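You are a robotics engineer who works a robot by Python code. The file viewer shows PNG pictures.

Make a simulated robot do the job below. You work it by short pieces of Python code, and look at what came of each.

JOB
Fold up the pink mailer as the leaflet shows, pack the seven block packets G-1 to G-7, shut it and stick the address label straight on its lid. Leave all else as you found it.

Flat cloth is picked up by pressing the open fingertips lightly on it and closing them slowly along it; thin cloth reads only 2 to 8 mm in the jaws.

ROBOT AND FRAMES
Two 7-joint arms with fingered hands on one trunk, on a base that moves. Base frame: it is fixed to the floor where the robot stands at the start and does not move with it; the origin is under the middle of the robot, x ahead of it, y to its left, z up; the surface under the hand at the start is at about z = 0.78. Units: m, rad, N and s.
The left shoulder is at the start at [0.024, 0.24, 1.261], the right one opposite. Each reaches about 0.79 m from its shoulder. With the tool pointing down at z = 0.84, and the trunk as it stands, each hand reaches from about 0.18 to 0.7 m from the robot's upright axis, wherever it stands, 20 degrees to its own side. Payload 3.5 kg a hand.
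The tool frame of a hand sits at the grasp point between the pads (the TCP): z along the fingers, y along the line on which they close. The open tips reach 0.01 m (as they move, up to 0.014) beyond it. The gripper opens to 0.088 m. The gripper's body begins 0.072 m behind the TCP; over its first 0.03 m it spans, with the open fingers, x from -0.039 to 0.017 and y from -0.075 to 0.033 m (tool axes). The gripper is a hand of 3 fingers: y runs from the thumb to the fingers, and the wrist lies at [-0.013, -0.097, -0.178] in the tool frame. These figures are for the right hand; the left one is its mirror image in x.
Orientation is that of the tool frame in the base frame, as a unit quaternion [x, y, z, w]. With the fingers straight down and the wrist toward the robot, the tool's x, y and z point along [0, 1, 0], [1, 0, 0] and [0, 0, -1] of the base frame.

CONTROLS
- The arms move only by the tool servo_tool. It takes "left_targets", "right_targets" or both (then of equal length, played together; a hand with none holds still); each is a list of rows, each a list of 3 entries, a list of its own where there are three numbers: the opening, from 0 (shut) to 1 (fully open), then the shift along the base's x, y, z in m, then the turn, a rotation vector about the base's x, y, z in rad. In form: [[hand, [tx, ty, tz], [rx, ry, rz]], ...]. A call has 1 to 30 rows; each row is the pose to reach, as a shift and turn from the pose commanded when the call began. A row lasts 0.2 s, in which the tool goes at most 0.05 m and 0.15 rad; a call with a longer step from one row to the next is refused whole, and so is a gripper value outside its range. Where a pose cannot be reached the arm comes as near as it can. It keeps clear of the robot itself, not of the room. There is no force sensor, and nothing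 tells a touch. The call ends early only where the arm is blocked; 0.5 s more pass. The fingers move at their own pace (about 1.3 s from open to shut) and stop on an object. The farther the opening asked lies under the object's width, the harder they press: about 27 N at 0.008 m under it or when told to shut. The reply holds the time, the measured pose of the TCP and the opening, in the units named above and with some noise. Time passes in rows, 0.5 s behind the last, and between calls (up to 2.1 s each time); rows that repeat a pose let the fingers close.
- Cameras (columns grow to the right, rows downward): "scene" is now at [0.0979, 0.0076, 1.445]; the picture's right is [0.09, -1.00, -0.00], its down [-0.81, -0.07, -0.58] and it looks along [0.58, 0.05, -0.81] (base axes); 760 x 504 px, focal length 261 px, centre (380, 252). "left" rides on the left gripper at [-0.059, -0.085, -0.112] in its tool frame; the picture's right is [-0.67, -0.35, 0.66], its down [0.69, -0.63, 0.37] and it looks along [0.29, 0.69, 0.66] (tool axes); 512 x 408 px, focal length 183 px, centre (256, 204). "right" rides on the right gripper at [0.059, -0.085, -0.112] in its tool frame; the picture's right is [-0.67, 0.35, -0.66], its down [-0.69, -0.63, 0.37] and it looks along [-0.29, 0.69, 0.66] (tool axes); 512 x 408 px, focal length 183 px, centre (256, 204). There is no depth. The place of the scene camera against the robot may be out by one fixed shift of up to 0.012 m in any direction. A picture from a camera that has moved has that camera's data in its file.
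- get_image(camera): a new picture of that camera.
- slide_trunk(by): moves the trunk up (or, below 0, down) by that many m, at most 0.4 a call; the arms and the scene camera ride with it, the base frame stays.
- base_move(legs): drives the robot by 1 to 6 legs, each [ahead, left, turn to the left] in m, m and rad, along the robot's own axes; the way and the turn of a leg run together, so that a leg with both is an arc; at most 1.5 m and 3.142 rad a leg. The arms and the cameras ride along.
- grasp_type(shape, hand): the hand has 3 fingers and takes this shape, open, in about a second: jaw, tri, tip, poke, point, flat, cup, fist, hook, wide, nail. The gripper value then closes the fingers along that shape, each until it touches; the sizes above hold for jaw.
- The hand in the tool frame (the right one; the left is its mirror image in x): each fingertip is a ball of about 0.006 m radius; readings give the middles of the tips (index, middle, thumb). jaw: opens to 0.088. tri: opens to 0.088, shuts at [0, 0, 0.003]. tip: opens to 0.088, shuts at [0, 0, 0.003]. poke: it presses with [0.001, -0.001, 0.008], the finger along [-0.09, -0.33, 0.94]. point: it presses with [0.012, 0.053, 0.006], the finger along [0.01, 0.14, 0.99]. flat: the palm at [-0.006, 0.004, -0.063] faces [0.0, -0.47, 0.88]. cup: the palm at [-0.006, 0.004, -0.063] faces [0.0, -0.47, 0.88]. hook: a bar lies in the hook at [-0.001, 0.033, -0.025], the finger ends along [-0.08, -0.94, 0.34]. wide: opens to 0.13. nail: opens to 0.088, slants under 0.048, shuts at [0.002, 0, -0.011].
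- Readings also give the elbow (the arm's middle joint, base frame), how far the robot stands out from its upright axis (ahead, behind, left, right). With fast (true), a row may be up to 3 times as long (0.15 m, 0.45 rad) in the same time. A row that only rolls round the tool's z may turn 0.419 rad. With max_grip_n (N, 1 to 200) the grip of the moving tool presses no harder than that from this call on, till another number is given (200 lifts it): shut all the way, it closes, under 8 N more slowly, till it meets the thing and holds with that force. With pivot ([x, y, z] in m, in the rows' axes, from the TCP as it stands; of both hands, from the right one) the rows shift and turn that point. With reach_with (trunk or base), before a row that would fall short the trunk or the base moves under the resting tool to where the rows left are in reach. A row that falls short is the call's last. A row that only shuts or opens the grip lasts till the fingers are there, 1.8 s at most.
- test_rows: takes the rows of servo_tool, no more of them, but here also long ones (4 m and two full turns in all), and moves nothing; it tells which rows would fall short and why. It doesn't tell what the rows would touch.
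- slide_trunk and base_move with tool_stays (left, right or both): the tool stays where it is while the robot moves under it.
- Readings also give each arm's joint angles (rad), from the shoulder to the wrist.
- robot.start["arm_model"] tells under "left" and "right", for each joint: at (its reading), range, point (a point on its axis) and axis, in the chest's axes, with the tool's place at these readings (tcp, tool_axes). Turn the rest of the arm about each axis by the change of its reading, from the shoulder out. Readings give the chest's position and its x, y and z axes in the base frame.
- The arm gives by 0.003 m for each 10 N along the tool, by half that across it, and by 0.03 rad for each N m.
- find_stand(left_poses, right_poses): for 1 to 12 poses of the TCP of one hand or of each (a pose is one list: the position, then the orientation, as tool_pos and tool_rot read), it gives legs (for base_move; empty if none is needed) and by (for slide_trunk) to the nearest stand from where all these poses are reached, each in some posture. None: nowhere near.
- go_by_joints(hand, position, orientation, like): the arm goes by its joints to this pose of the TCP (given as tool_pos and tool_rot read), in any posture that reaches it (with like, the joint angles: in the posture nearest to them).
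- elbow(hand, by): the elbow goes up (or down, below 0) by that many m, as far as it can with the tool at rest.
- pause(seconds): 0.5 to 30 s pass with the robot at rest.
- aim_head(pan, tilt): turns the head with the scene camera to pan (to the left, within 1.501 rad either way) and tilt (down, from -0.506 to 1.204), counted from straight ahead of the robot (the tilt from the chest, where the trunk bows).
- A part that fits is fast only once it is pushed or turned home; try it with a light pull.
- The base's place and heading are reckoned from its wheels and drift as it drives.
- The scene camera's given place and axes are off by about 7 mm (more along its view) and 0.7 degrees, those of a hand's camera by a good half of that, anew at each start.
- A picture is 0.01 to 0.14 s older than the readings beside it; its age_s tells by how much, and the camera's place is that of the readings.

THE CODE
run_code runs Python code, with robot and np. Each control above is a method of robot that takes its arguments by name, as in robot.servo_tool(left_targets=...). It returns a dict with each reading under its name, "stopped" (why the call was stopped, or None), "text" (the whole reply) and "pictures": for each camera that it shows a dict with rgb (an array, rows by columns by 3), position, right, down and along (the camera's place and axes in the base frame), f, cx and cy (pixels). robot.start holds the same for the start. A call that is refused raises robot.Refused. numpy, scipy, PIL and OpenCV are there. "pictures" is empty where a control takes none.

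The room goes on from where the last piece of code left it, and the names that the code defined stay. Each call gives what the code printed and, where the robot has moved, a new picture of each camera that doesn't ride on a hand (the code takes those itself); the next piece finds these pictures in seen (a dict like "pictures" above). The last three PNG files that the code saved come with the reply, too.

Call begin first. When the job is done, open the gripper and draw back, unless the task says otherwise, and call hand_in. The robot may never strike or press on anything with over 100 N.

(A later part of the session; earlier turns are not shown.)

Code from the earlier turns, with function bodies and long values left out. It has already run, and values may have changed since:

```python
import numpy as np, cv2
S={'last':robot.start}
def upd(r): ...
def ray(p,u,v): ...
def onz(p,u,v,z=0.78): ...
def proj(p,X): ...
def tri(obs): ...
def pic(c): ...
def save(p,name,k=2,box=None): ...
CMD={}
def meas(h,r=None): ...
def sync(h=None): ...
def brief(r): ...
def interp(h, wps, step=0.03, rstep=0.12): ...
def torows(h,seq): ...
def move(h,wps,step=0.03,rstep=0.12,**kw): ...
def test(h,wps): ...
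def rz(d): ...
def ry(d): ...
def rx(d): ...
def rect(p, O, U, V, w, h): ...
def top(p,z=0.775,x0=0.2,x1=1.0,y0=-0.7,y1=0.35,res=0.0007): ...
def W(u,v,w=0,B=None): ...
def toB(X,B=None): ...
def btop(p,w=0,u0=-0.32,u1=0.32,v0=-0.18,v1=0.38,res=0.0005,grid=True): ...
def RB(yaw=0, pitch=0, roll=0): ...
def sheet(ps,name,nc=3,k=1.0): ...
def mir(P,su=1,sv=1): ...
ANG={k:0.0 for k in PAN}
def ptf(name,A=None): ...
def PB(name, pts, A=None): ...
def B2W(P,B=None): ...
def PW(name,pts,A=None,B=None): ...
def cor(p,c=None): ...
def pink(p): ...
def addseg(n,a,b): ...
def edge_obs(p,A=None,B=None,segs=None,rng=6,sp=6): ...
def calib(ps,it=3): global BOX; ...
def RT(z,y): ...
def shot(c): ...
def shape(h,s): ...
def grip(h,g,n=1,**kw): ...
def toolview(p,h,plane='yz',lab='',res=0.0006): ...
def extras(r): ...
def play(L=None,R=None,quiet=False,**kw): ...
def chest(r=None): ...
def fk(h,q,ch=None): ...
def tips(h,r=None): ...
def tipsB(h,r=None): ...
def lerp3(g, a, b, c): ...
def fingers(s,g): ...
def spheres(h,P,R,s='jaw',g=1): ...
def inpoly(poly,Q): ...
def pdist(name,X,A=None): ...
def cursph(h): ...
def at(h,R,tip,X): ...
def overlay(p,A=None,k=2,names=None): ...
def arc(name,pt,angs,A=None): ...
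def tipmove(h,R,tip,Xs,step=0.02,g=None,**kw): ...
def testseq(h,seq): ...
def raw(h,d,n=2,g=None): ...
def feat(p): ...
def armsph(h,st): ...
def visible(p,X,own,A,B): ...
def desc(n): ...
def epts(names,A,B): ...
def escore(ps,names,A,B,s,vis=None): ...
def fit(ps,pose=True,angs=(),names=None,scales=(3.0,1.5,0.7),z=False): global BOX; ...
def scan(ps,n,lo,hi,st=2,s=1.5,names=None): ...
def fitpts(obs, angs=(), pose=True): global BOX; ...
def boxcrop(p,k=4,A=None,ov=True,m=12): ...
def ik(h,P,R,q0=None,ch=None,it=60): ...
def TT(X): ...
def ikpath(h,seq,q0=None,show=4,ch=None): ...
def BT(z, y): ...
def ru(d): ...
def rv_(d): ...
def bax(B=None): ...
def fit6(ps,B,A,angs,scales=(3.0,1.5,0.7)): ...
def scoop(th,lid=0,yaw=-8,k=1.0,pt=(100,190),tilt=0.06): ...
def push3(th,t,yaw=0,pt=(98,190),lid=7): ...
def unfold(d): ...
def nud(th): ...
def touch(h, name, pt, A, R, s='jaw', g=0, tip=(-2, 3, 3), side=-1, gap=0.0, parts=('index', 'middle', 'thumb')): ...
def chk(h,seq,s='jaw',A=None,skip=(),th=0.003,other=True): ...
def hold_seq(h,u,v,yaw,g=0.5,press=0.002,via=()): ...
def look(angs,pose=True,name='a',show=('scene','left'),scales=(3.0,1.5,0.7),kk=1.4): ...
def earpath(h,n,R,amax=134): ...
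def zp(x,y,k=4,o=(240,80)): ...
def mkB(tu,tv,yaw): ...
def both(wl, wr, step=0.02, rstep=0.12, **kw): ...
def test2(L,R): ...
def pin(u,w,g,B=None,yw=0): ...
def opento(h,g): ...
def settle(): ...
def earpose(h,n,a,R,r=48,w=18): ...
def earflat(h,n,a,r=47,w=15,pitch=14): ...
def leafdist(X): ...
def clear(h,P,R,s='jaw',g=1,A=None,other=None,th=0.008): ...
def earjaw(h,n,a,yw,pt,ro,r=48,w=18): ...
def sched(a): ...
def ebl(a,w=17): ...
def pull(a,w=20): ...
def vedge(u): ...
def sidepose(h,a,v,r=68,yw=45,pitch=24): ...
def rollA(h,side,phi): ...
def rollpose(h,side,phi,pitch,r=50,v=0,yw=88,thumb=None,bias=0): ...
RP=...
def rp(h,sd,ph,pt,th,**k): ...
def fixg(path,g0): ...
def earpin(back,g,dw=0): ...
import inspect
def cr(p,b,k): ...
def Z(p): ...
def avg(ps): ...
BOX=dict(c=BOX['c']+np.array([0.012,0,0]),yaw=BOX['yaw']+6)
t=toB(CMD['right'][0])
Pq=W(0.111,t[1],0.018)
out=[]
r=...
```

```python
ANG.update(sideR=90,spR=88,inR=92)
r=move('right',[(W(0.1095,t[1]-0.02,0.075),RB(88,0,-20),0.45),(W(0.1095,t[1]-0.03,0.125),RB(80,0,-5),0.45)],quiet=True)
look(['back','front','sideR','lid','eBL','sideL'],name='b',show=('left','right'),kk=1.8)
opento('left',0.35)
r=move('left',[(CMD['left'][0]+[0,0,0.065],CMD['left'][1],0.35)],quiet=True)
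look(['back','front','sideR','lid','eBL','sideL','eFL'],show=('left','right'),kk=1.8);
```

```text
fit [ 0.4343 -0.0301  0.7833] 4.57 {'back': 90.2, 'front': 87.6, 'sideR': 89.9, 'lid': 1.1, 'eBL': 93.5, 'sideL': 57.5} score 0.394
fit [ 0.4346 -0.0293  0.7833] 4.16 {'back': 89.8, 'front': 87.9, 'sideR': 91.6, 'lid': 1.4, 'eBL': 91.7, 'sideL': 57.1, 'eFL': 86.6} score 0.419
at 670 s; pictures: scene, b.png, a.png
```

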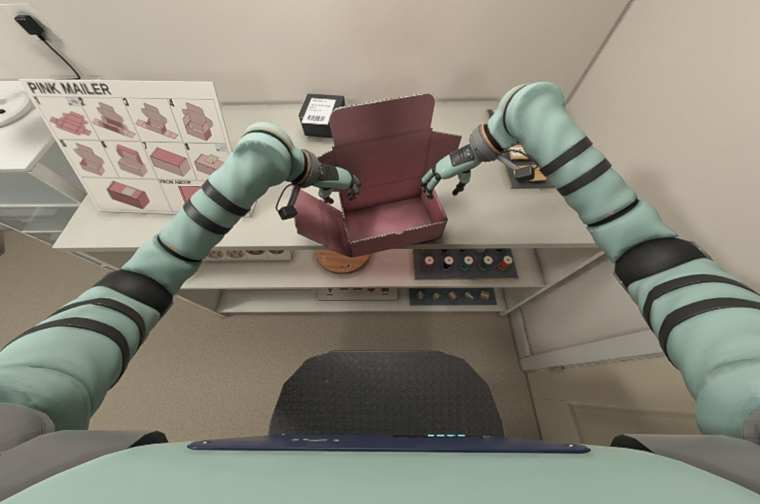

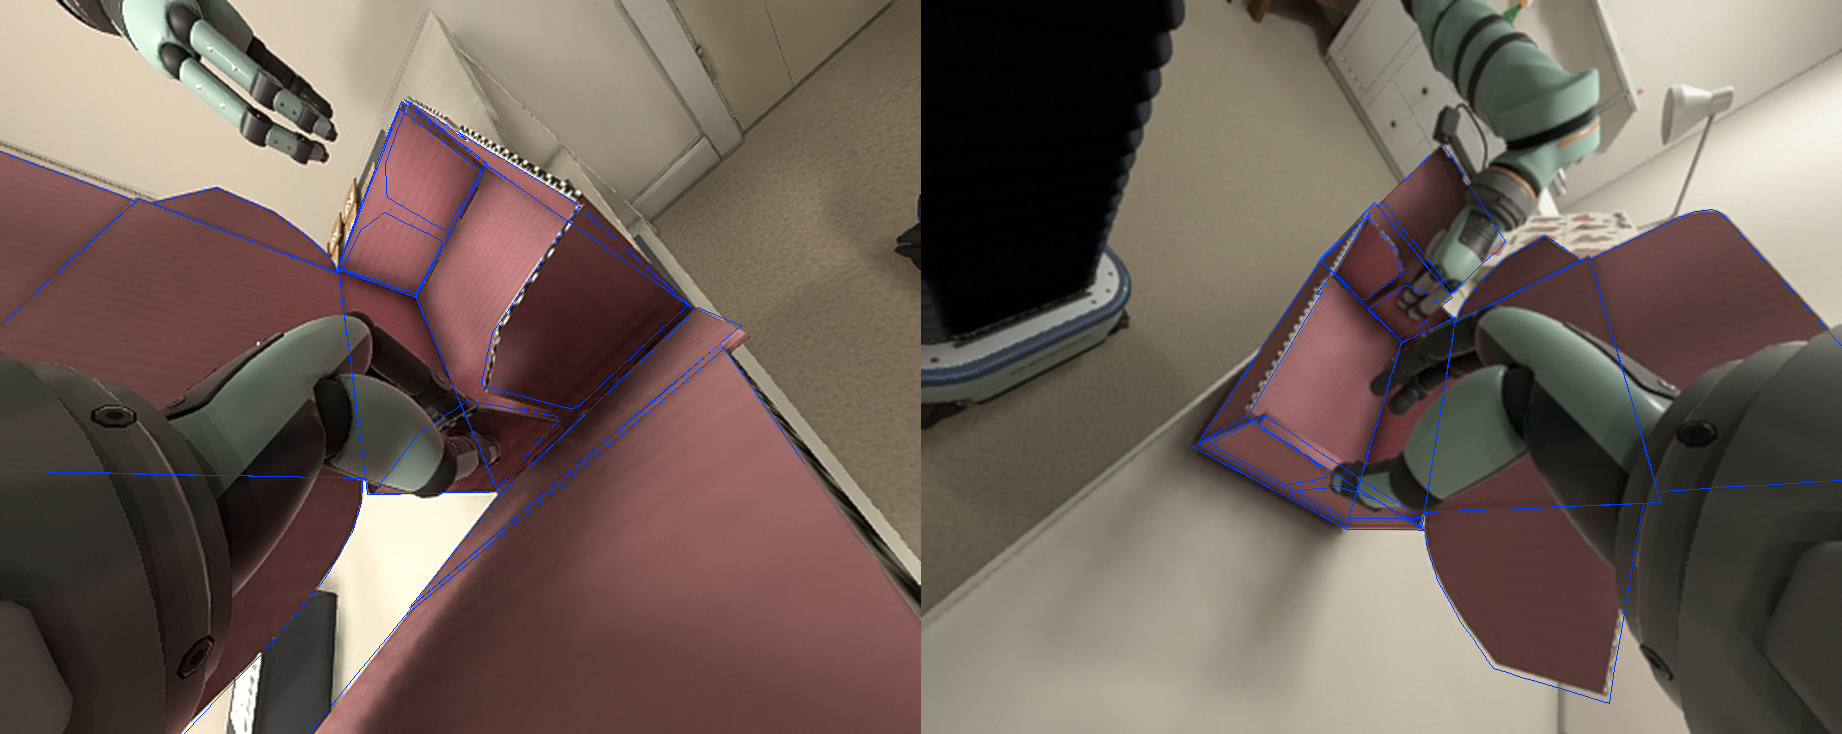

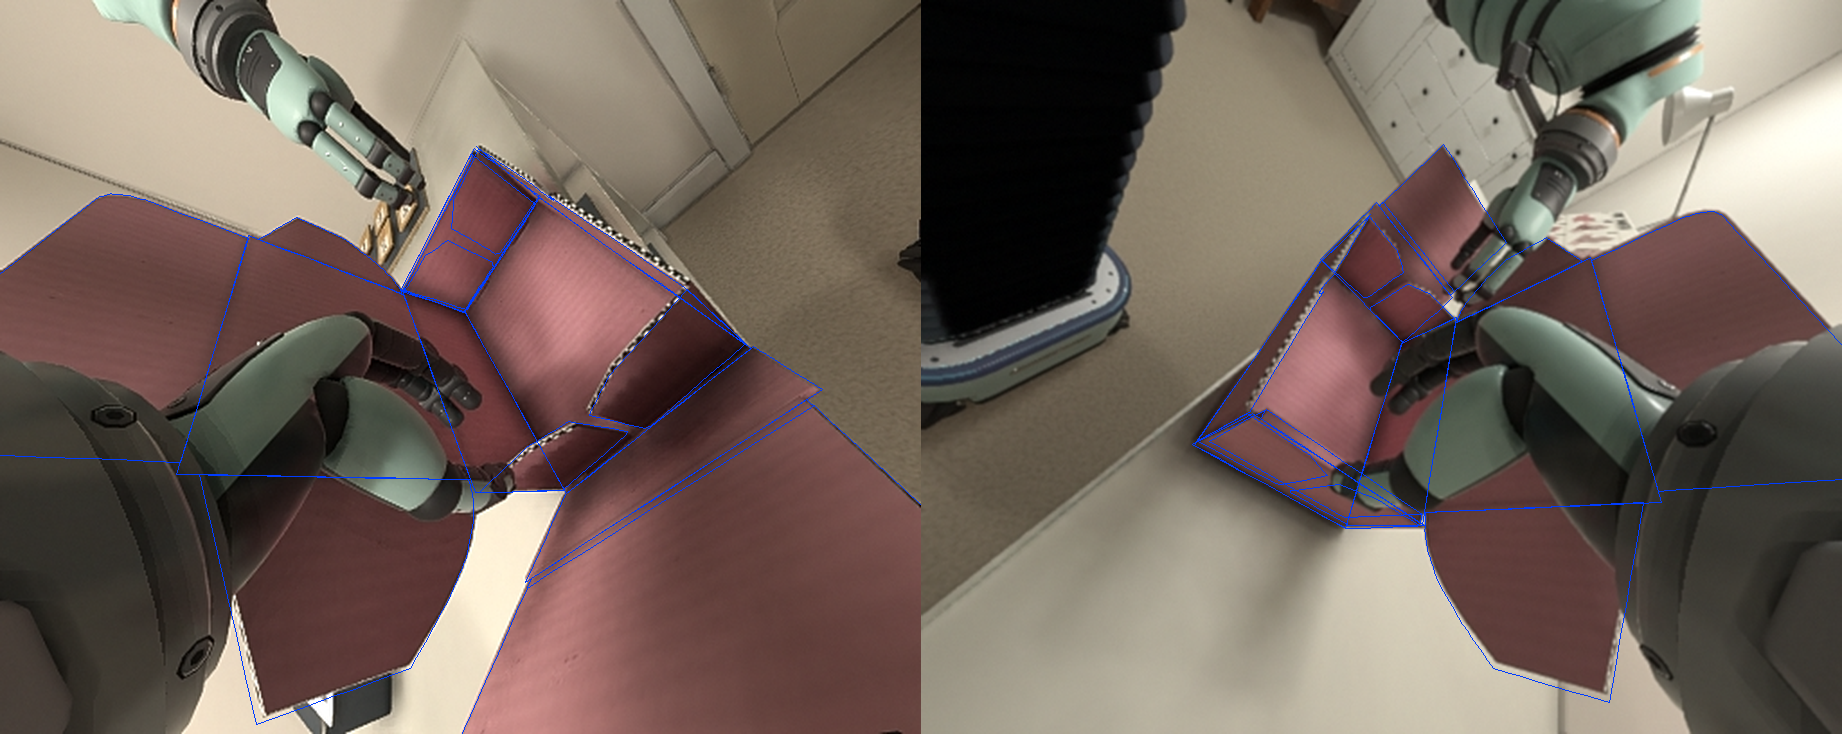

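```python
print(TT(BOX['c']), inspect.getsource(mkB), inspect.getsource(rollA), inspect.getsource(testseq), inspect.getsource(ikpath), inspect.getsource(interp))
print(TT(np.array(S['last']['left_elbow'])) if 'left_elbow' in S['last'] else [k for k in S['last']])
```

```text
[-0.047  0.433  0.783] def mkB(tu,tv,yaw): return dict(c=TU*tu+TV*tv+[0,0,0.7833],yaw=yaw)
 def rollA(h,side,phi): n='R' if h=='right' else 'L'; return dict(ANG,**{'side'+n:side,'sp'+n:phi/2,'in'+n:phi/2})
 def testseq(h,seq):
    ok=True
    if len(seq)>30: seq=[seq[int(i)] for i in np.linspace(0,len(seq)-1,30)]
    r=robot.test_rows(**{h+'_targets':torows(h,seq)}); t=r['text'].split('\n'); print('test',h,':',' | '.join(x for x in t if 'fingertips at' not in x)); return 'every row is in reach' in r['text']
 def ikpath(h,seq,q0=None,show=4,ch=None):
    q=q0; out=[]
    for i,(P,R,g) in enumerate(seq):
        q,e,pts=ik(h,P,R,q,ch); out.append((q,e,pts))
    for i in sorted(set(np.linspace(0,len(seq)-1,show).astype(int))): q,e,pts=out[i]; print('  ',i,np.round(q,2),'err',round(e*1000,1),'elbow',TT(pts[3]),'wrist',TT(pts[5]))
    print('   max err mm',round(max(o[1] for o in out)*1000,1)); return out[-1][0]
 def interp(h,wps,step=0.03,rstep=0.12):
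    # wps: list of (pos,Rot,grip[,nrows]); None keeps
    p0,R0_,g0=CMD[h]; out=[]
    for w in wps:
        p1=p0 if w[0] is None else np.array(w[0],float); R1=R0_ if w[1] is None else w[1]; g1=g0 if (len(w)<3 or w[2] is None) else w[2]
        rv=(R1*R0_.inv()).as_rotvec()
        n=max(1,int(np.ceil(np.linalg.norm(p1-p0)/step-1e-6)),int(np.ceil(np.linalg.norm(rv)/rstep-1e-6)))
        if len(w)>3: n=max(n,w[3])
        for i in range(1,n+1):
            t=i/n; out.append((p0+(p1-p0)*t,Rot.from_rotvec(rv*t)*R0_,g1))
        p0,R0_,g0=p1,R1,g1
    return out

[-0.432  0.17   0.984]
at 670 s; pictures: none, as the robot has not moved
```

```python
BOX0=dict(BOX)
def rollseq(h,rows):
    return [rp(h,*x) for x in rows]
for tu,tv,yaw in ((-0.047,0.433,4.2),(-0.02,0.455,-10),(0.02,0.455,-10),(0.02,0.455,-17),(0.05,0.455,-17)):
    BOX=mkB(tu,tv,yaw); print('box',tu,tv,yaw)
    res={}
    for x in RP:
        P,R,g=rp('left',*x); A=rollA('left',x[0],x[1])
        for k,v in clear('left',P,R,'jaw',g,A,None,0.003).items():
            if not k.startswith(('inL','spL','sideL')) and v<res.get(k,(99,))[0]: res[k]=(v,x[:2])
    print('  ',res)
    ikpath('left',rollseq('left',RP),show=3)
BOX=BOX0
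```

```text
box -0.047 0.433 4.2
   {'eFL:thumb_tip': (-1, (90, 122))}
   0 [-0.05  0.66 -0.08  1.86  2.03 -0.84 -1.02] err 0.2 elbow [-0.483 -0.041  0.938] wrist [-0.437  0.243  0.926]
   9 [ 0.55  0.72 -0.54  1.74  1.82 -1.02 -0.55] err 0.0 elbow [-0.471  0.13   0.98 ] wrist [-0.307  0.365  1.004]
   18 [ 0.75  0.69 -0.79  1.64  1.57 -1.22 -0.18] err 0.0 elbow [-0.448  0.177  1.003] wrist [-0.248  0.384  0.998]
   max err mm 0.2
box -0.02 0.455 -10
   {'eFL:thumb_tip': (-1, (90, 122))}
   0 [ 0.35  0.6  -0.13  1.4   2.26 -1.24 -1.07] err 0.0 elbow [-0.459  0.08   0.943] wrist [-0.445  0.366  0.926]
   9 [ 0.78  0.52 -0.5   1.31  2.1  -1.39 -0.79] err 0.0 elbow [-0.408  0.192  0.991] wrist [-0.289  0.453  1.004]
   18 [ 0.9   0.5  -0.73  1.25  1.79 -1.41 -0.56] err 0.0 elbow [-0.387  0.218  1.01 ] wrist [-0.227  0.456  0.998]
   max err mm 0.2
box 0.02 0.455 -10
   {'eFL:thumb_tip': (-1, (90, 122))}
   0 [ 0.36  0.54 -0.17  1.46  2.15 -1.15 -1.03] err 0.1 elbow [-0.444  0.082  0.935] wrist [-0.405  0.366  0.926]
   9 [ 0.81  0.45 -0.54  1.29  2.03 -1.33 -0.76] err 0.0 elbow [-0.385  0.201  0.989] wrist [-0.249  0.453  1.004]
   18 [ 0.95  0.42 -0.77  1.2   1.74 -1.37 -0.52] err 0.0 elbow [-0.36   0.228  1.012] wrist [-0.187  0.456  0.998]
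   max err mm 0.2
box 0.02 0.455 -17
   {'eFL:thumb_tip': (-1, (90, 122))}
   0 [ 0.54  0.52 -0.19  1.19  2.29 -1.37 -1.1 ] err 0.0 elbow [-0.43   0.133  0.954] wrist [-0.412  0.419  0.926]
   9 [ 0.91  0.39 -0.52  1.08  2.16 -1.51 -0.87] err 0.0 elbow [-0.362  0.222  1.006] wrist [-0.247  0.486  1.004]
   18 [ 1.01  0.35 -0.74  1.03  1.84 -1.47 -0.7 ] err 0.2 elbow [-0.338  0.239  1.022] wrist [-0.185  0.482  0.998]
   max err mm 0.2
box 0.05 0.455 -17
   {'eFL:thumb_tip': (-1, (90, 122))}
   0 [ 0.54  0.48 -0.21  1.23  2.22 -1.3  -1.08] err 0.0 elbow [-0.417  0.134  0.948] wrist [-0.382  0.419  0.926]
   9 [ 0.94  0.34 -0.54  1.05  2.11 -1.46 -0.87] err 0.0 elbow [-0.343  0.227  1.007] wrist [-0.217  0.486  1.004]
   18 [ 1.05  0.29 -0.76  0.97  1.81 -1.43 -0.69] err 0.2 elbow [-0.315  0.244  1.026] wrist [-0.155  0.482  0.998]
   max err mm 0.2
at 670 s; pictures: none, as the robot has not moved
```

```python
B1=mkB(-0.04,0.465,-2)
def wallpin(s,w,g,B=None,v=-0.005,pitch=0,roll=0):
    B=B or BOX
    return W(s*0.111,v,w,B), rz(B['yaw']-BOX['yaw'])*RB(s*88,pitch,roll), g
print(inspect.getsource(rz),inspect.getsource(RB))
seq=interp('right',[wallpin(1,0.11,0.45),wallpin(1,0.045,0.45),wallpin(1,0.045,0.02)+(4,),wallpin(1,0.045,0.02,B1)+(8,)],0.02)
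print(testseq('right',seq), chk('right',seq[:-8],skip=('inR','spR','sideR')))
BOX=B1
print(clear('left',*CMD['left'][:2],'jaw',0.35,ANG,None,0.01))
for x in RP[:1]:
    P,R,g=rp('left',*x); print(clear('left',P,R,'jaw',g,rollA('left',x[0],x[1]),None,0.003))
ikpath('left',rollseq('left',RP),show=3)
BOX=BOX0
```

```text
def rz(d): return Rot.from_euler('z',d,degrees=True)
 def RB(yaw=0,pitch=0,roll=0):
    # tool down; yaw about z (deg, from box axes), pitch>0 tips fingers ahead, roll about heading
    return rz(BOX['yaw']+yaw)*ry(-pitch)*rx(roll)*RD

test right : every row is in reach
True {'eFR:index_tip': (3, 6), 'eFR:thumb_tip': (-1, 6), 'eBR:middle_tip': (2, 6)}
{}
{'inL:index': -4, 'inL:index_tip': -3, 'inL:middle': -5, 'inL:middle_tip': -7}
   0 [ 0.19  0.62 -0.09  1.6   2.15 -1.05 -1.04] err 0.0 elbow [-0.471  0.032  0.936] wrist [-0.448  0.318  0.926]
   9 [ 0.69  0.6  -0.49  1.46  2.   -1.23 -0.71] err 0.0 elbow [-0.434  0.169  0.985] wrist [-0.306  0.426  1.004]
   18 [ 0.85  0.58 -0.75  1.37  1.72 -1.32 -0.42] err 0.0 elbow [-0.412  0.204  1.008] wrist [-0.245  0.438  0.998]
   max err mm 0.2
at 670 s; pictures: scene
```

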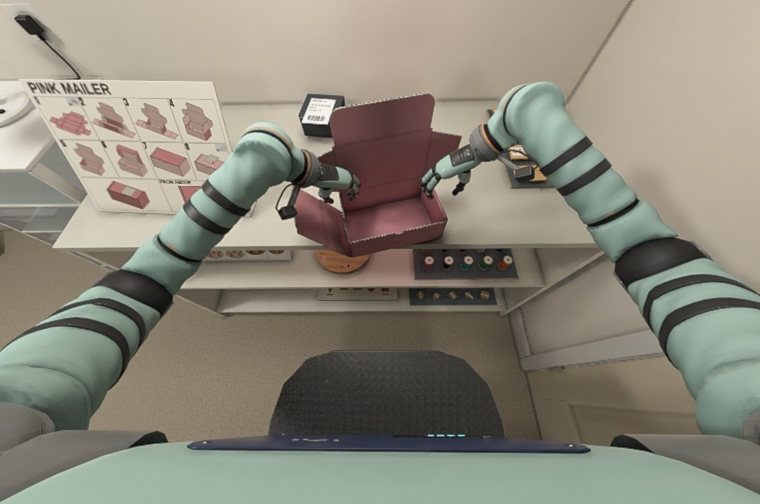

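```python
move('left',[(CMD['left'][0]+[-0.02,0.01,0.06],CMD['left'][1],0.85)],quiet=True)
play(R=seq,max_grip_n=200)
BOX=dict(B1)
look(['back','front','sideR','lid','eBL','sideL','eFL'],show=('left','right'),kk=1.8);
print(TT(BOX['c']))
```

```text
t=677.1 stop=None
  l pos=[0.4316 0.0911 0.9526] err(mm)=[1.1 0.6 0.4] rerr=[-0.007 -0.001 -0.002] w=0.0737
  r pos=[ 0.4558 -0.1541  0.83  ] err(mm)=[-0.1 -1.2  1.7] rerr=[-0.002 -0.006 -0.002] w=0.0056
fit [ 0.4479 -0.0422  0.7833] 5.11 {'back': 85.9, 'front': 85.9, 'sideR': 83.2, 'lid': 7.2, 'eBL': 91.9, 'sideL': 71.9, 'eFL': 90.6} score 0.269
[-0.037  0.448  0.783]
at 677 s; pictures: scene, a.png
```

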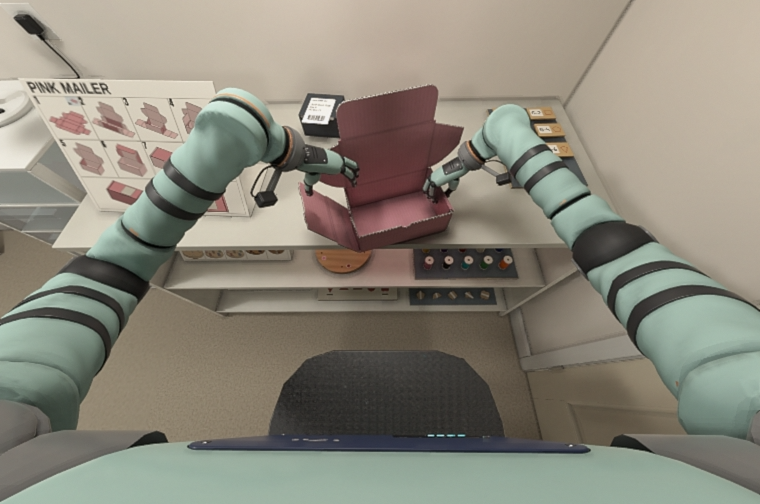

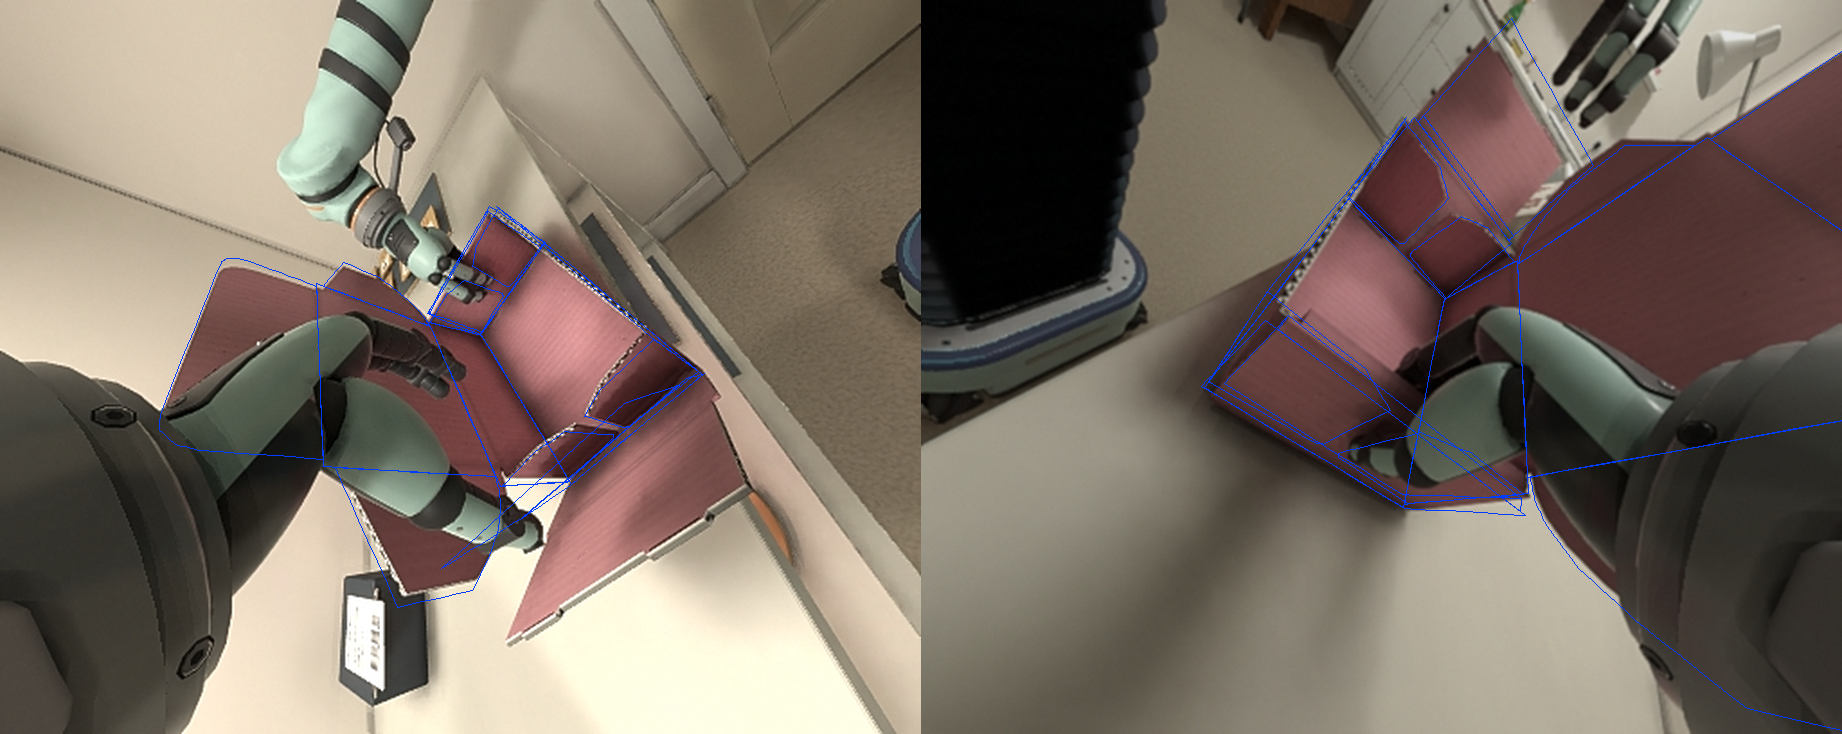

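```python
ANG.update(back=89.8,front=88,sideR=90,lid=1.3,sideL=57,eFL=88,eBL=91.7)
P=meas('right')[0]
best=None
for yaw in (3,6,9,12):
    B=dict(c=np.zeros(3),yaw=yaw); off=W(0.111,-0.005,0,B); BOX=dict(c=np.r_[(P-off)[:2],0.7833],yaw=yaw)
    fit(list(S['ps'].values()),pose=True,angs=[])
sheet([np.array(overlay(S['ps'][c],k=1.8)) for c in ('left','right')],'a',2)
```

```text
fit [ 0.4497 -0.0457  0.7833] 6.99 {} score 0.391
fit [ 0.4495 -0.0456  0.7833] 7.03 {} score 0.391
fit [ 0.4496 -0.0456  0.7833] 7.06 {} score 0.392
fit [ 0.4498 -0.0457  0.7833] 6.93 {} score 0.39
at 677 s; pictures: a.png
```

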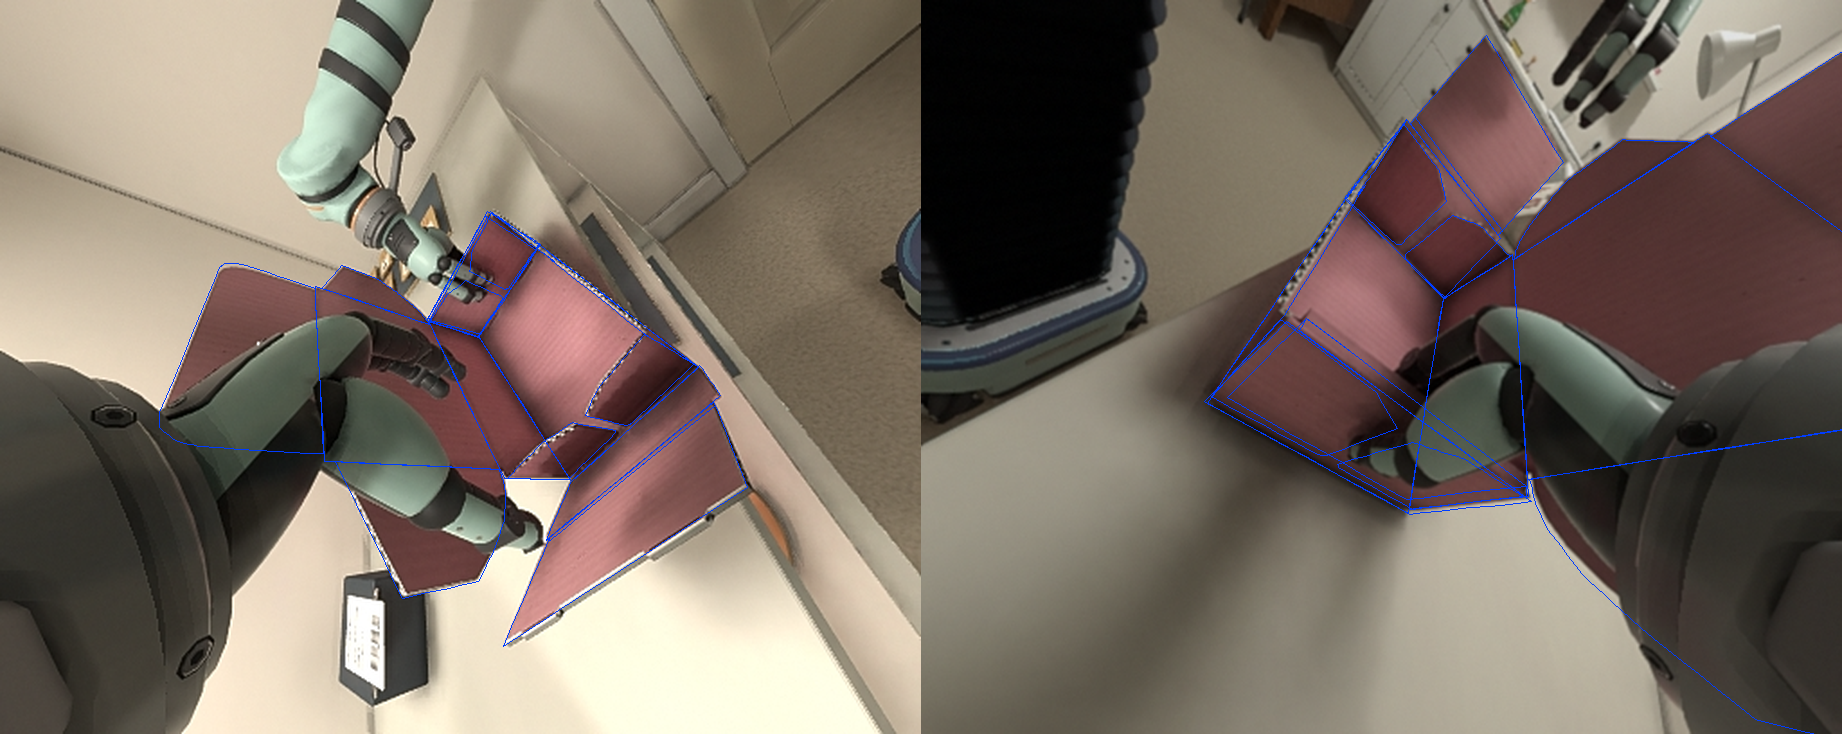

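```python
Rl=RB(-25,40); g=0.15
tipf=(-2,6.5+43.5*g,3)
def lp(u,v,w,B=None): return at('left',Rl,tipf,W(u,v,w,B)),Rl,g
piv=W(0.111,-0.005,0)
def rotB(d):
    c=piv+rz(d).apply(BOX['c']-piv); return dict(c=c,yaw=BOX['yaw']+d)
B2=rotB(-9); print(TT(B2['c']),TT(W(-0.114,-0.07,0,B2)))
wps=[(W(-0.11,-0.12,0.16),RB(-50,15),g),lp(-0.085,-0.125,0.06),lp(-0.085,-0.10,0.022),lp(-0.085,-0.080,0.022)]
seq=interp('left',wps+[lp(-0.085,-0.078,0.022,B2)+(6,)],0.025)
print(testseq('left',seq), chk('left',seq[:-6]))
```

```text
[-0.037  0.468  0.783] [-0.14   0.383  0.783]
test left : every row is in reach
True {'front:middle': (-6, 15), 'front:middle_tip': (-7, 15)}
at 677 s; pictures: scene
```

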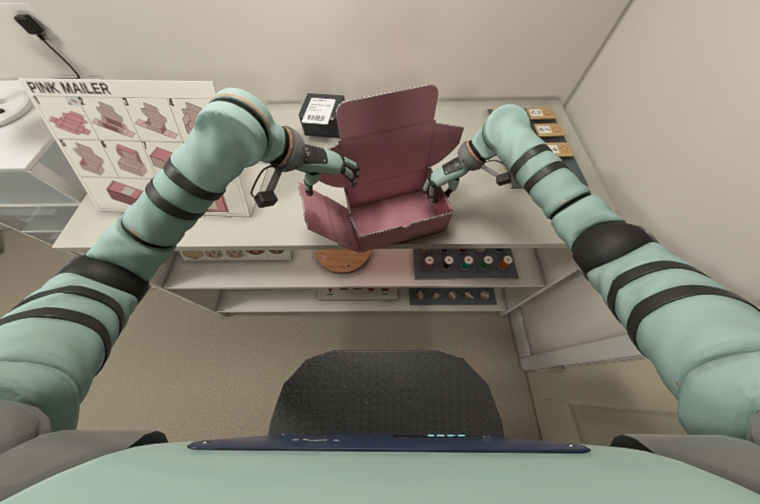

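```python
wps=[(W(-0.11,-0.12,0.16),RB(-50,15),g),lp(-0.085,-0.125,0.06),lp(-0.085,-0.10,0.022),lp(-0.085,-0.087,0.022)]
seq=interp('left',wps+[lp(-0.085,-0.084,0.022,B2)+(6,),lp(-0.085,-0.11,0.03,B2),lp(-0.11,-0.13,0.10,B2)],0.025)
play(L=seq)
BOX=dict(B2)
look(['back','front','sideR','lid','eBL','sideL','eFL'],show=('left','right'),kk=1.8);
print(TT(BOX['c']))
```

```text
t=683.2 stop=None
  l pos=[0.3307 0.0687 0.8787] err(mm)=[ 1.3 -2.   1.5] rerr=[ 0.    -0.001 -0.002] w=0.0127
  r pos=[ 0.4556 -0.1545  0.8298] err(mm)=[-0.3 -1.6  1.5] rerr=[-0.    -0.004 -0.004] w=0.0058
fit [ 0.4661 -0.0455  0.7833] -2.54 {'back': 91.3, 'front': 87.2, 'sideR': 90.6, 'lid': -2.2, 'eBL': 92.7, 'sideL': 56.7, 'eFL': 89.6} score 0.391
[-0.037  0.467  0.783]
at 683 s; pictures: scene, a.png
```

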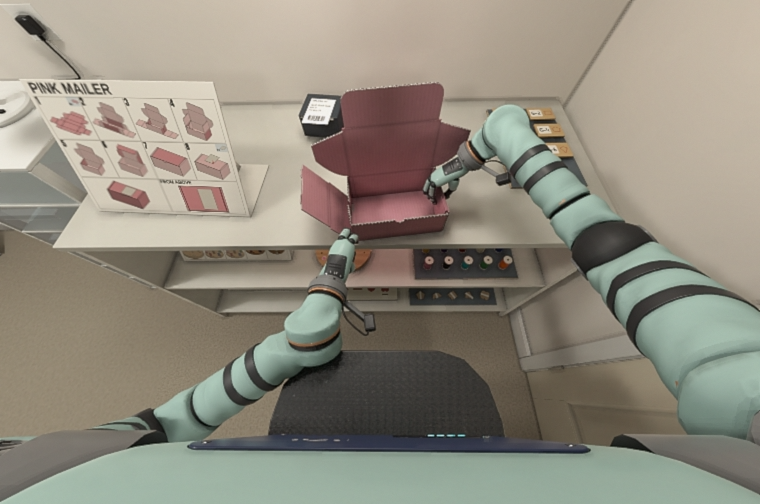

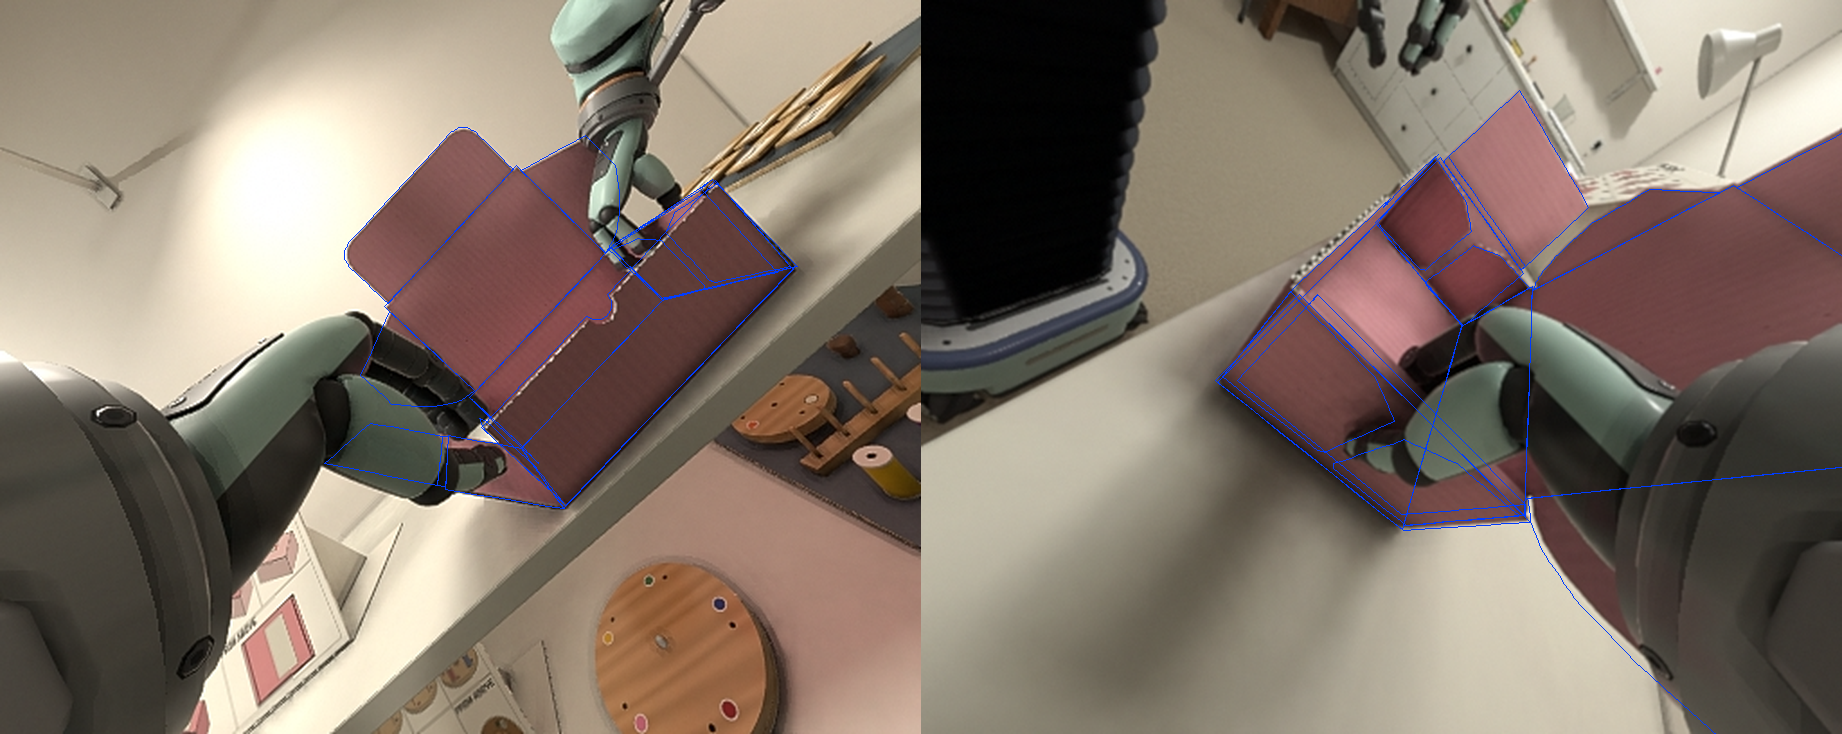

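```python
ANG.update(back=90,lid=0.5,front=87.5,sideR=90)
for u,v,yaw,g,pitch in ((0.045,0.015,58,0.7,0),(0.03,0.015,58,0.6,0),(0.03,0.015,70,0.5,-8),(0.035,0.01,70,0.4,-10),(0.03,0.0,80,0.4,-12),(0.04,0.0,80,0.3,-15)):
    R=RB(yaw,pitch); P=W(u,v,0.009)
    c0=clear('right',P,R,'jaw',g,ANG,None,0.012)
    res={}
    for x in RP[5:]:
        Pl,Rl_,gl=rp('left',*x); A=rollA('left',x[0],x[1]); o=spheres('left',Pl,Rl_,'jaw',gl)
        for k,vv in clear('right',P,R,'jaw',g,A,o[:2],0.012).items():
            if k not in c0 and vv<res.get(k,(99,))[0]: res[k]=(vv,x[1])
    print(u,v,yaw,g,pitch,{k:v for k,v in c0.items() if not k.startswith('base')},res)
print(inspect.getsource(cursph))
```

```text
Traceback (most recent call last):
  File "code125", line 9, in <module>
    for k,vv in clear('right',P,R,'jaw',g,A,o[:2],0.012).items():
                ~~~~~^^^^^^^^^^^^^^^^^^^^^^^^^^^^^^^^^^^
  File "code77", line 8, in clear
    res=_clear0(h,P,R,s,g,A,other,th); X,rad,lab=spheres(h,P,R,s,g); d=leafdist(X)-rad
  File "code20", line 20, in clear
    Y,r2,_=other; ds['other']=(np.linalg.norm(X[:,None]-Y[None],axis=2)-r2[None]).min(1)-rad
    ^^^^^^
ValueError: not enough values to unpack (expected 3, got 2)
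at 683 s; pictures: none, as the robot has not moved
```

```python
for u,v,yaw,g,pitch in ((0.045,0.015,58,0.7,0),(0.03,0.015,58,0.6,0),(0.03,0.015,70,0.5,-8),(0.035,0.01,70,0.4,-10),(0.03,0.0,80,0.4,-12),(0.04,0.0,80,0.3,-15)):
    R=RB(yaw,pitch); P=W(u,v,0.009)
    c0=clear('right',P,R,'jaw',g,ANG,None,0.012)
    res={}
    for x in RP[5:]:
        Pl,Rl_,gl=rp('left',*x); A=rollA('left',x[0],x[1]); o=spheres('left',Pl,Rl_,'jaw',gl)
        for k,vv in clear('right',P,R,'jaw',g,A,o,0.012).items():
            if k not in c0 and vv<res.get(k,(99,))[0]: res[k]=(vv,x[1])
    print(u,v,yaw,g,pitch,{k:v for k,v in c0.items() if not k.startswith(('base','table'))},res)
```

```text
0.045 0.015 58 0.7 0 {'back:middle': 11, 'spR:flange': 11, 'inR:flange': 11} {}
0.03 0.015 58 0.6 0 {'back:middle': 12} {}
0.03 0.015 70 0.5 -8 {'lid:wrist': 8, 'tuck:wrist': 10, 'dustR:wrist': 8} {}
0.035 0.01 70 0.4 -10 {'lid:wrist': 11, 'dustR:wrist': 11} {}
0.03 0.0 80 0.4 -12 {'lid:wrist': 8, 'tuck:wrist': 9, 'dustR:wrist': 9} {'inL:index': (12, 98), 'inL:palm': (10, 98)}
0.04 0.0 80 0.3 -15 {'lid:wrist': 6, 'tuck:wrist': 7, 'dustR:wrist': 8} {}
at 683 s; pictures: none, as the robot has not moved
```

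```python
P0=CMD['right'][0]; R0_=CMD['right'][1]
opento('right',0.45)
move('right',[(P0+[0,0,0.075],R0_,0.45)],quiet=True)
seq=hold_seq('right',0.04,0.012,58,g=0.7,press=0)
print(testseq('right',seq),chk('right',seq,skip=('base','table')))
P,R,g=rp('left',43,0,40,None)
zdir=R.apply([0,0,1])
seqL=interp('left',[(W(-0.2,-0.13,0.14),RB(-45,35),0.85),(P-zdir*0.07+W(0,-0.03,0)-W(0,0,0),R,g),(P-zdir*0.04,R,g),(P,R,g)],0.025)
print(testseq('left',seqL),chk('left',seqL,other=False))
```

```text
test right : every row is in reach
True {}
test left : every row is in reach
True {}
at 686 s; pictures: scene
```

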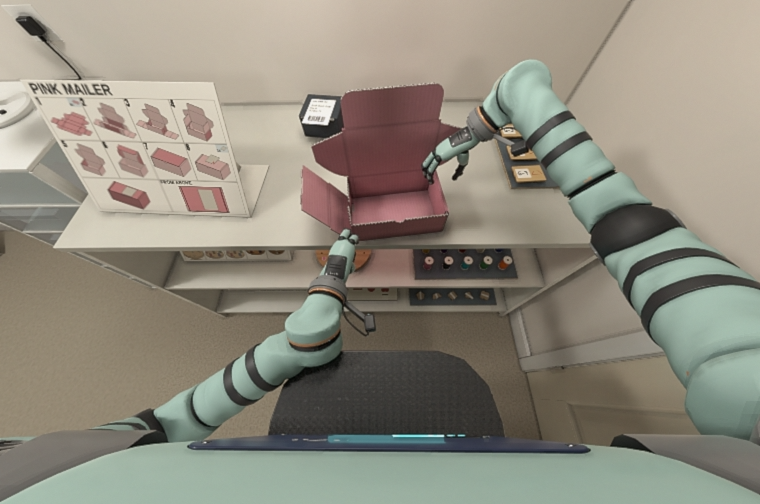

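```python
play(R=seq)
play(L=seqL)
look(['back','front','sideL','eFL','eBL'],show=('scene','right'),kk=1.8);
```

```text
t=689.4 stop=None
  l pos=[0.3293 0.0696 0.8781] err(mm)=[-0.1 -1.1  0.9] rerr=[-0.001 -0.003  0.001] w=0.0127
  r pos=[ 0.4764 -0.0852  0.793 ] err(mm)=[0.1 0.7 9.7] rerr=[ 0.002 -0.007 -0.   ] w=0.062
t=693.4 stop=None
  l pos=[0.4554 0.208  0.8483] err(mm)=[0.5 0.5 1.6] rerr=[-0.001 -0.005 -0.003] w=0.0765
  r pos=[ 0.4784 -0.0844  0.7933] err(mm)=[ 2.1  1.5 10. ] rerr=[-0.001 -0.002  0.002] w=0.0565
fit [ 0.4655 -0.0445  0.7833] -2.65 {'back': 89.0, 'front': 87.6, 'sideL': 57.0, 'eFL': 89.6, 'eBL': 94.1} score 0.416
at 693 s; pictures: scene, a.png
```

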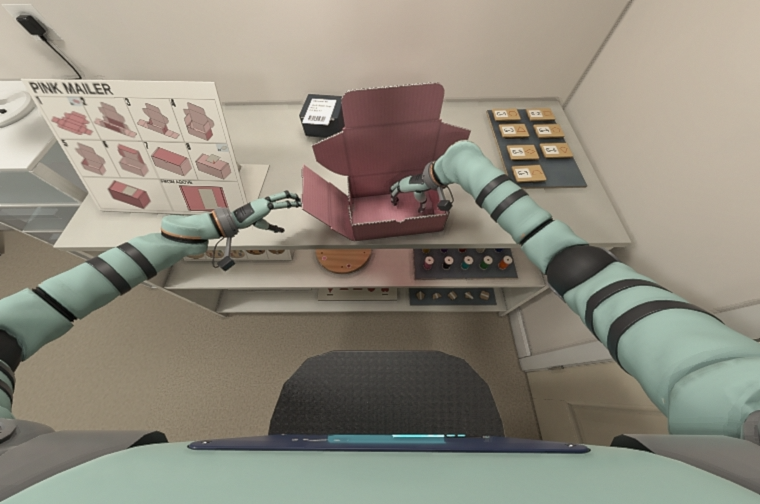

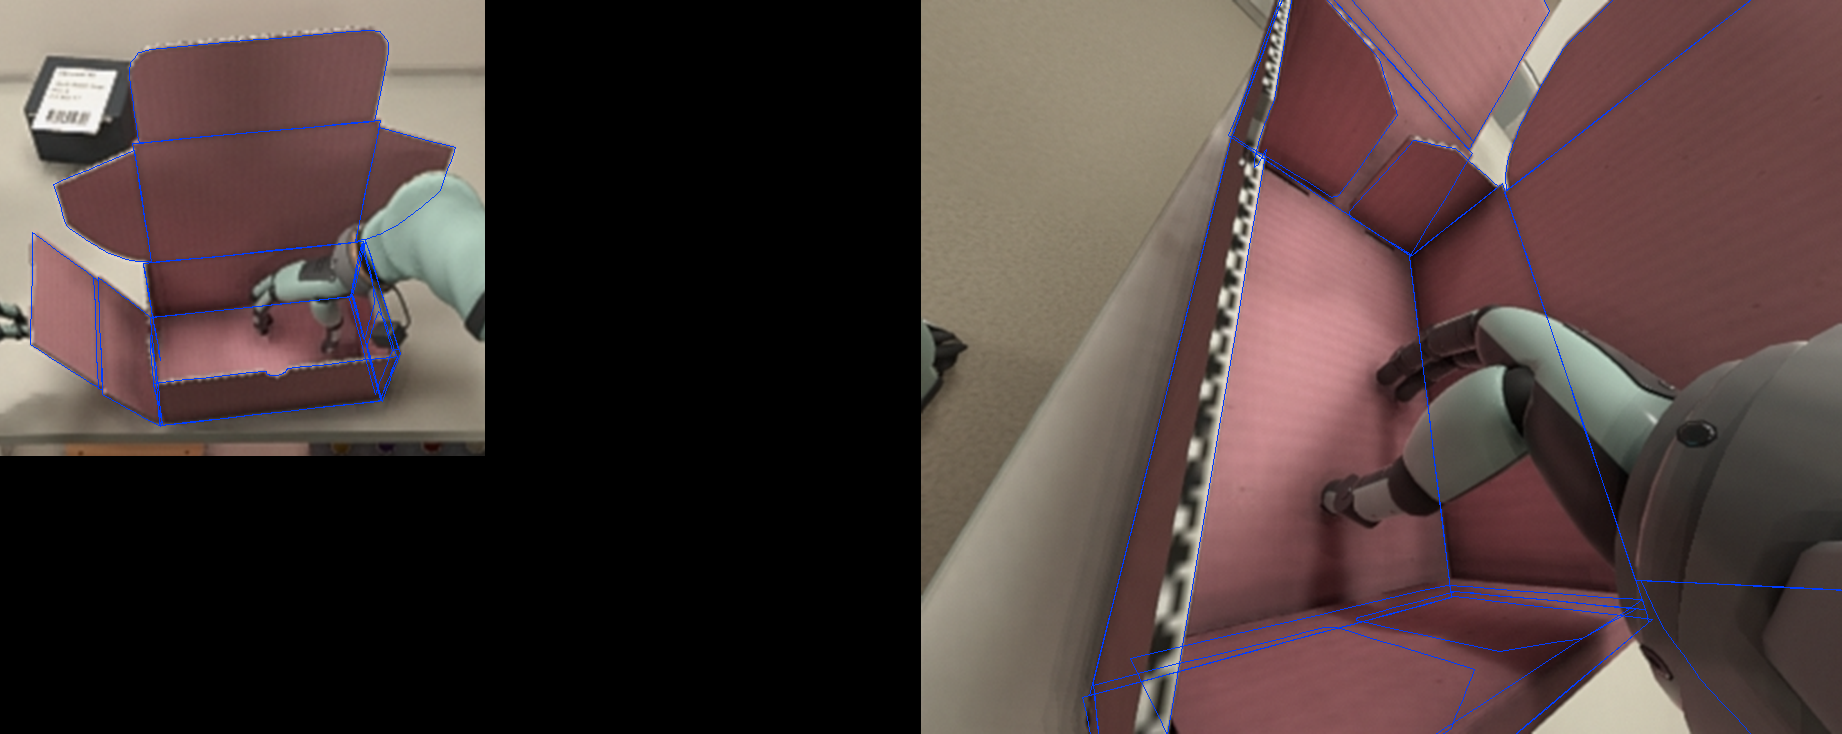

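```python
seq=interp('left',[rp('left',*x) for x in RP[:11]],0.02,0.1)
print(len(seq),testseq('left',seq))
play(L=seq)
ANG.update(sideL=90,spL=42,inL=42)
look(['sideL','spL','inL','back','front'],show=('left','right'),kk=1.8);
```

```text
test left : every row is in reach
15 True
t=696.9 stop=None
  l pos=[0.462  0.0571 0.8731] err(mm)=[ 0.2 -0.4  0.8] rerr=[-0.011 -0.    -0.001] w=0.0669
  r pos=[ 0.4783 -0.0846  0.7933] err(mm)=[ 2.   1.3 10. ] rerr=[-0.001 -0.002  0.002] w=0.0565
fit [ 0.4656 -0.0426  0.7833] -2.75 {'sideL': 91.1, 'spL': 39.6, 'inL': 39.8, 'back': 88.8, 'front': 87.8} score 0.389
at 697 s; pictures: scene, a.png
```

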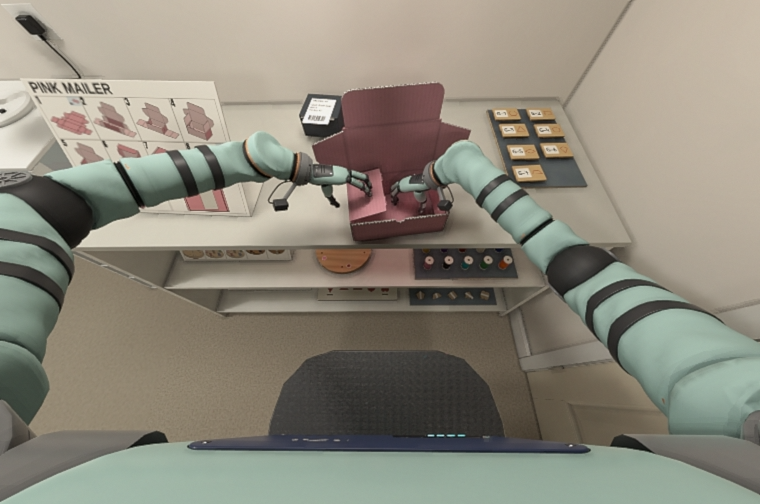

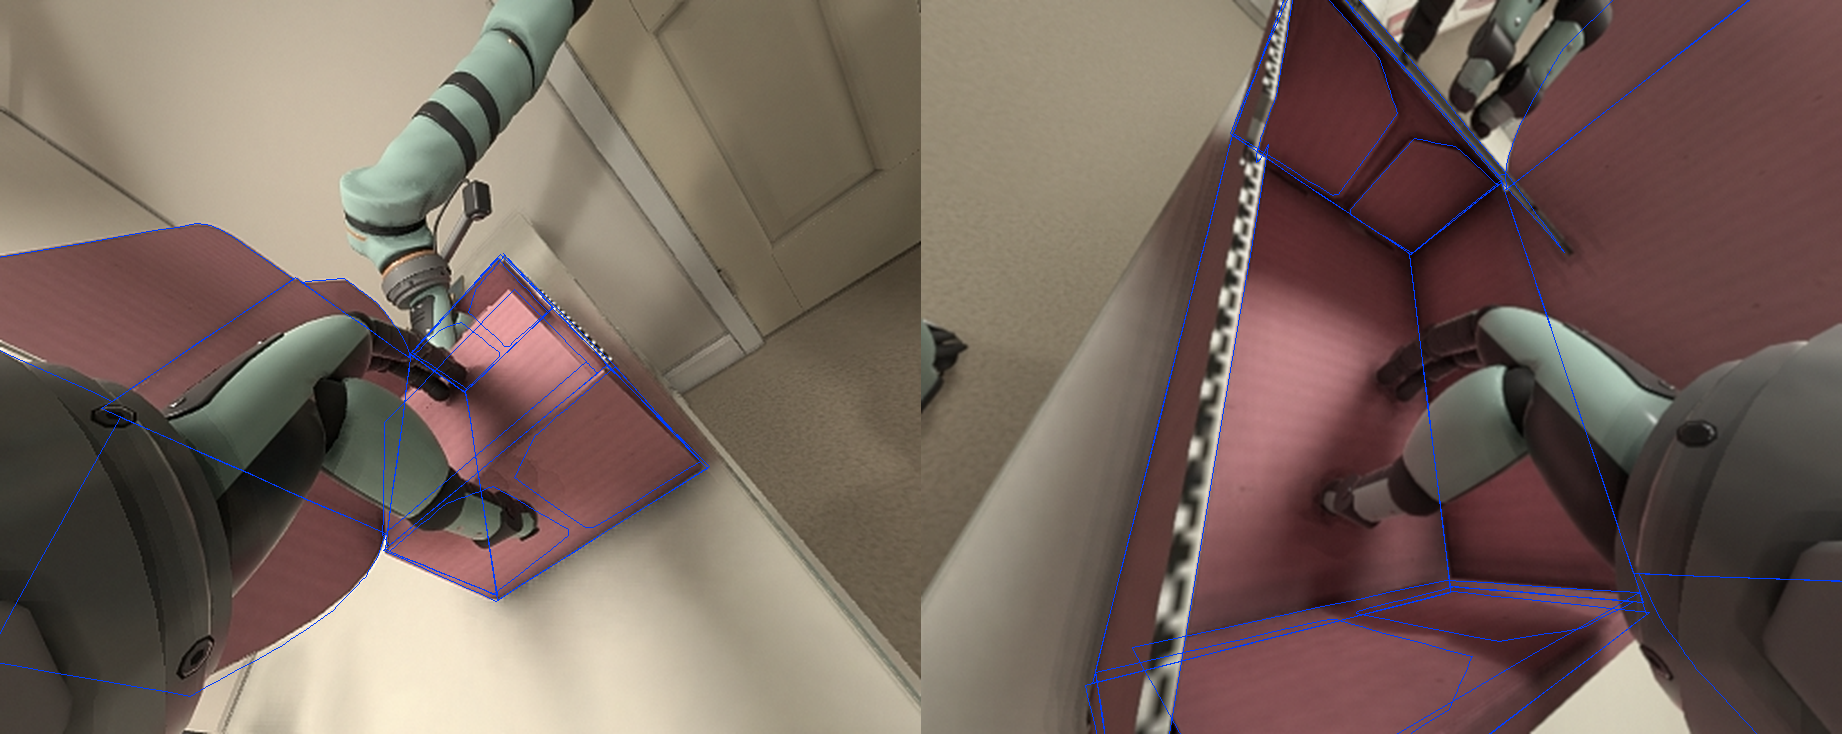

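```python
seq=interp('left',[rp('left',*x)+(2,) for x in RP[11:15]],0.02,0.1)
play(L=seq,max_grip_n=200)
ANG.update(sideL=90,spL=62,inL=68)
look(['sideL','spL','inL','back','front'],show=('left','right'),kk=1.8); print(tipsB('left'))
```

```text
t=699.2 stop=None
  l pos=[0.4628 0.0527 0.8398] err(mm)=[ 0.6 -0.5  2.2] rerr=[-0.008 -0.001 -0.001] w=0.0448
  r pos=[ 0.4782 -0.0847  0.7933] err(mm)=[ 1.9  1.2 10. ] rerr=[-0.001 -0.002  0.002] w=0.0567
fit [ 0.4651 -0.043   0.7833] -2.61 {'sideL': 90.2, 'spL': 62.0, 'inL': 67.9, 'back': 89.1, 'front': 88.0} score 0.374
[[ -66.7  -11.7   58.7]
 [ -65.9    3.6   57.7]
 [-123.7   -7.5   48.2]]
at 699 s; pictures: scene, a.png
```

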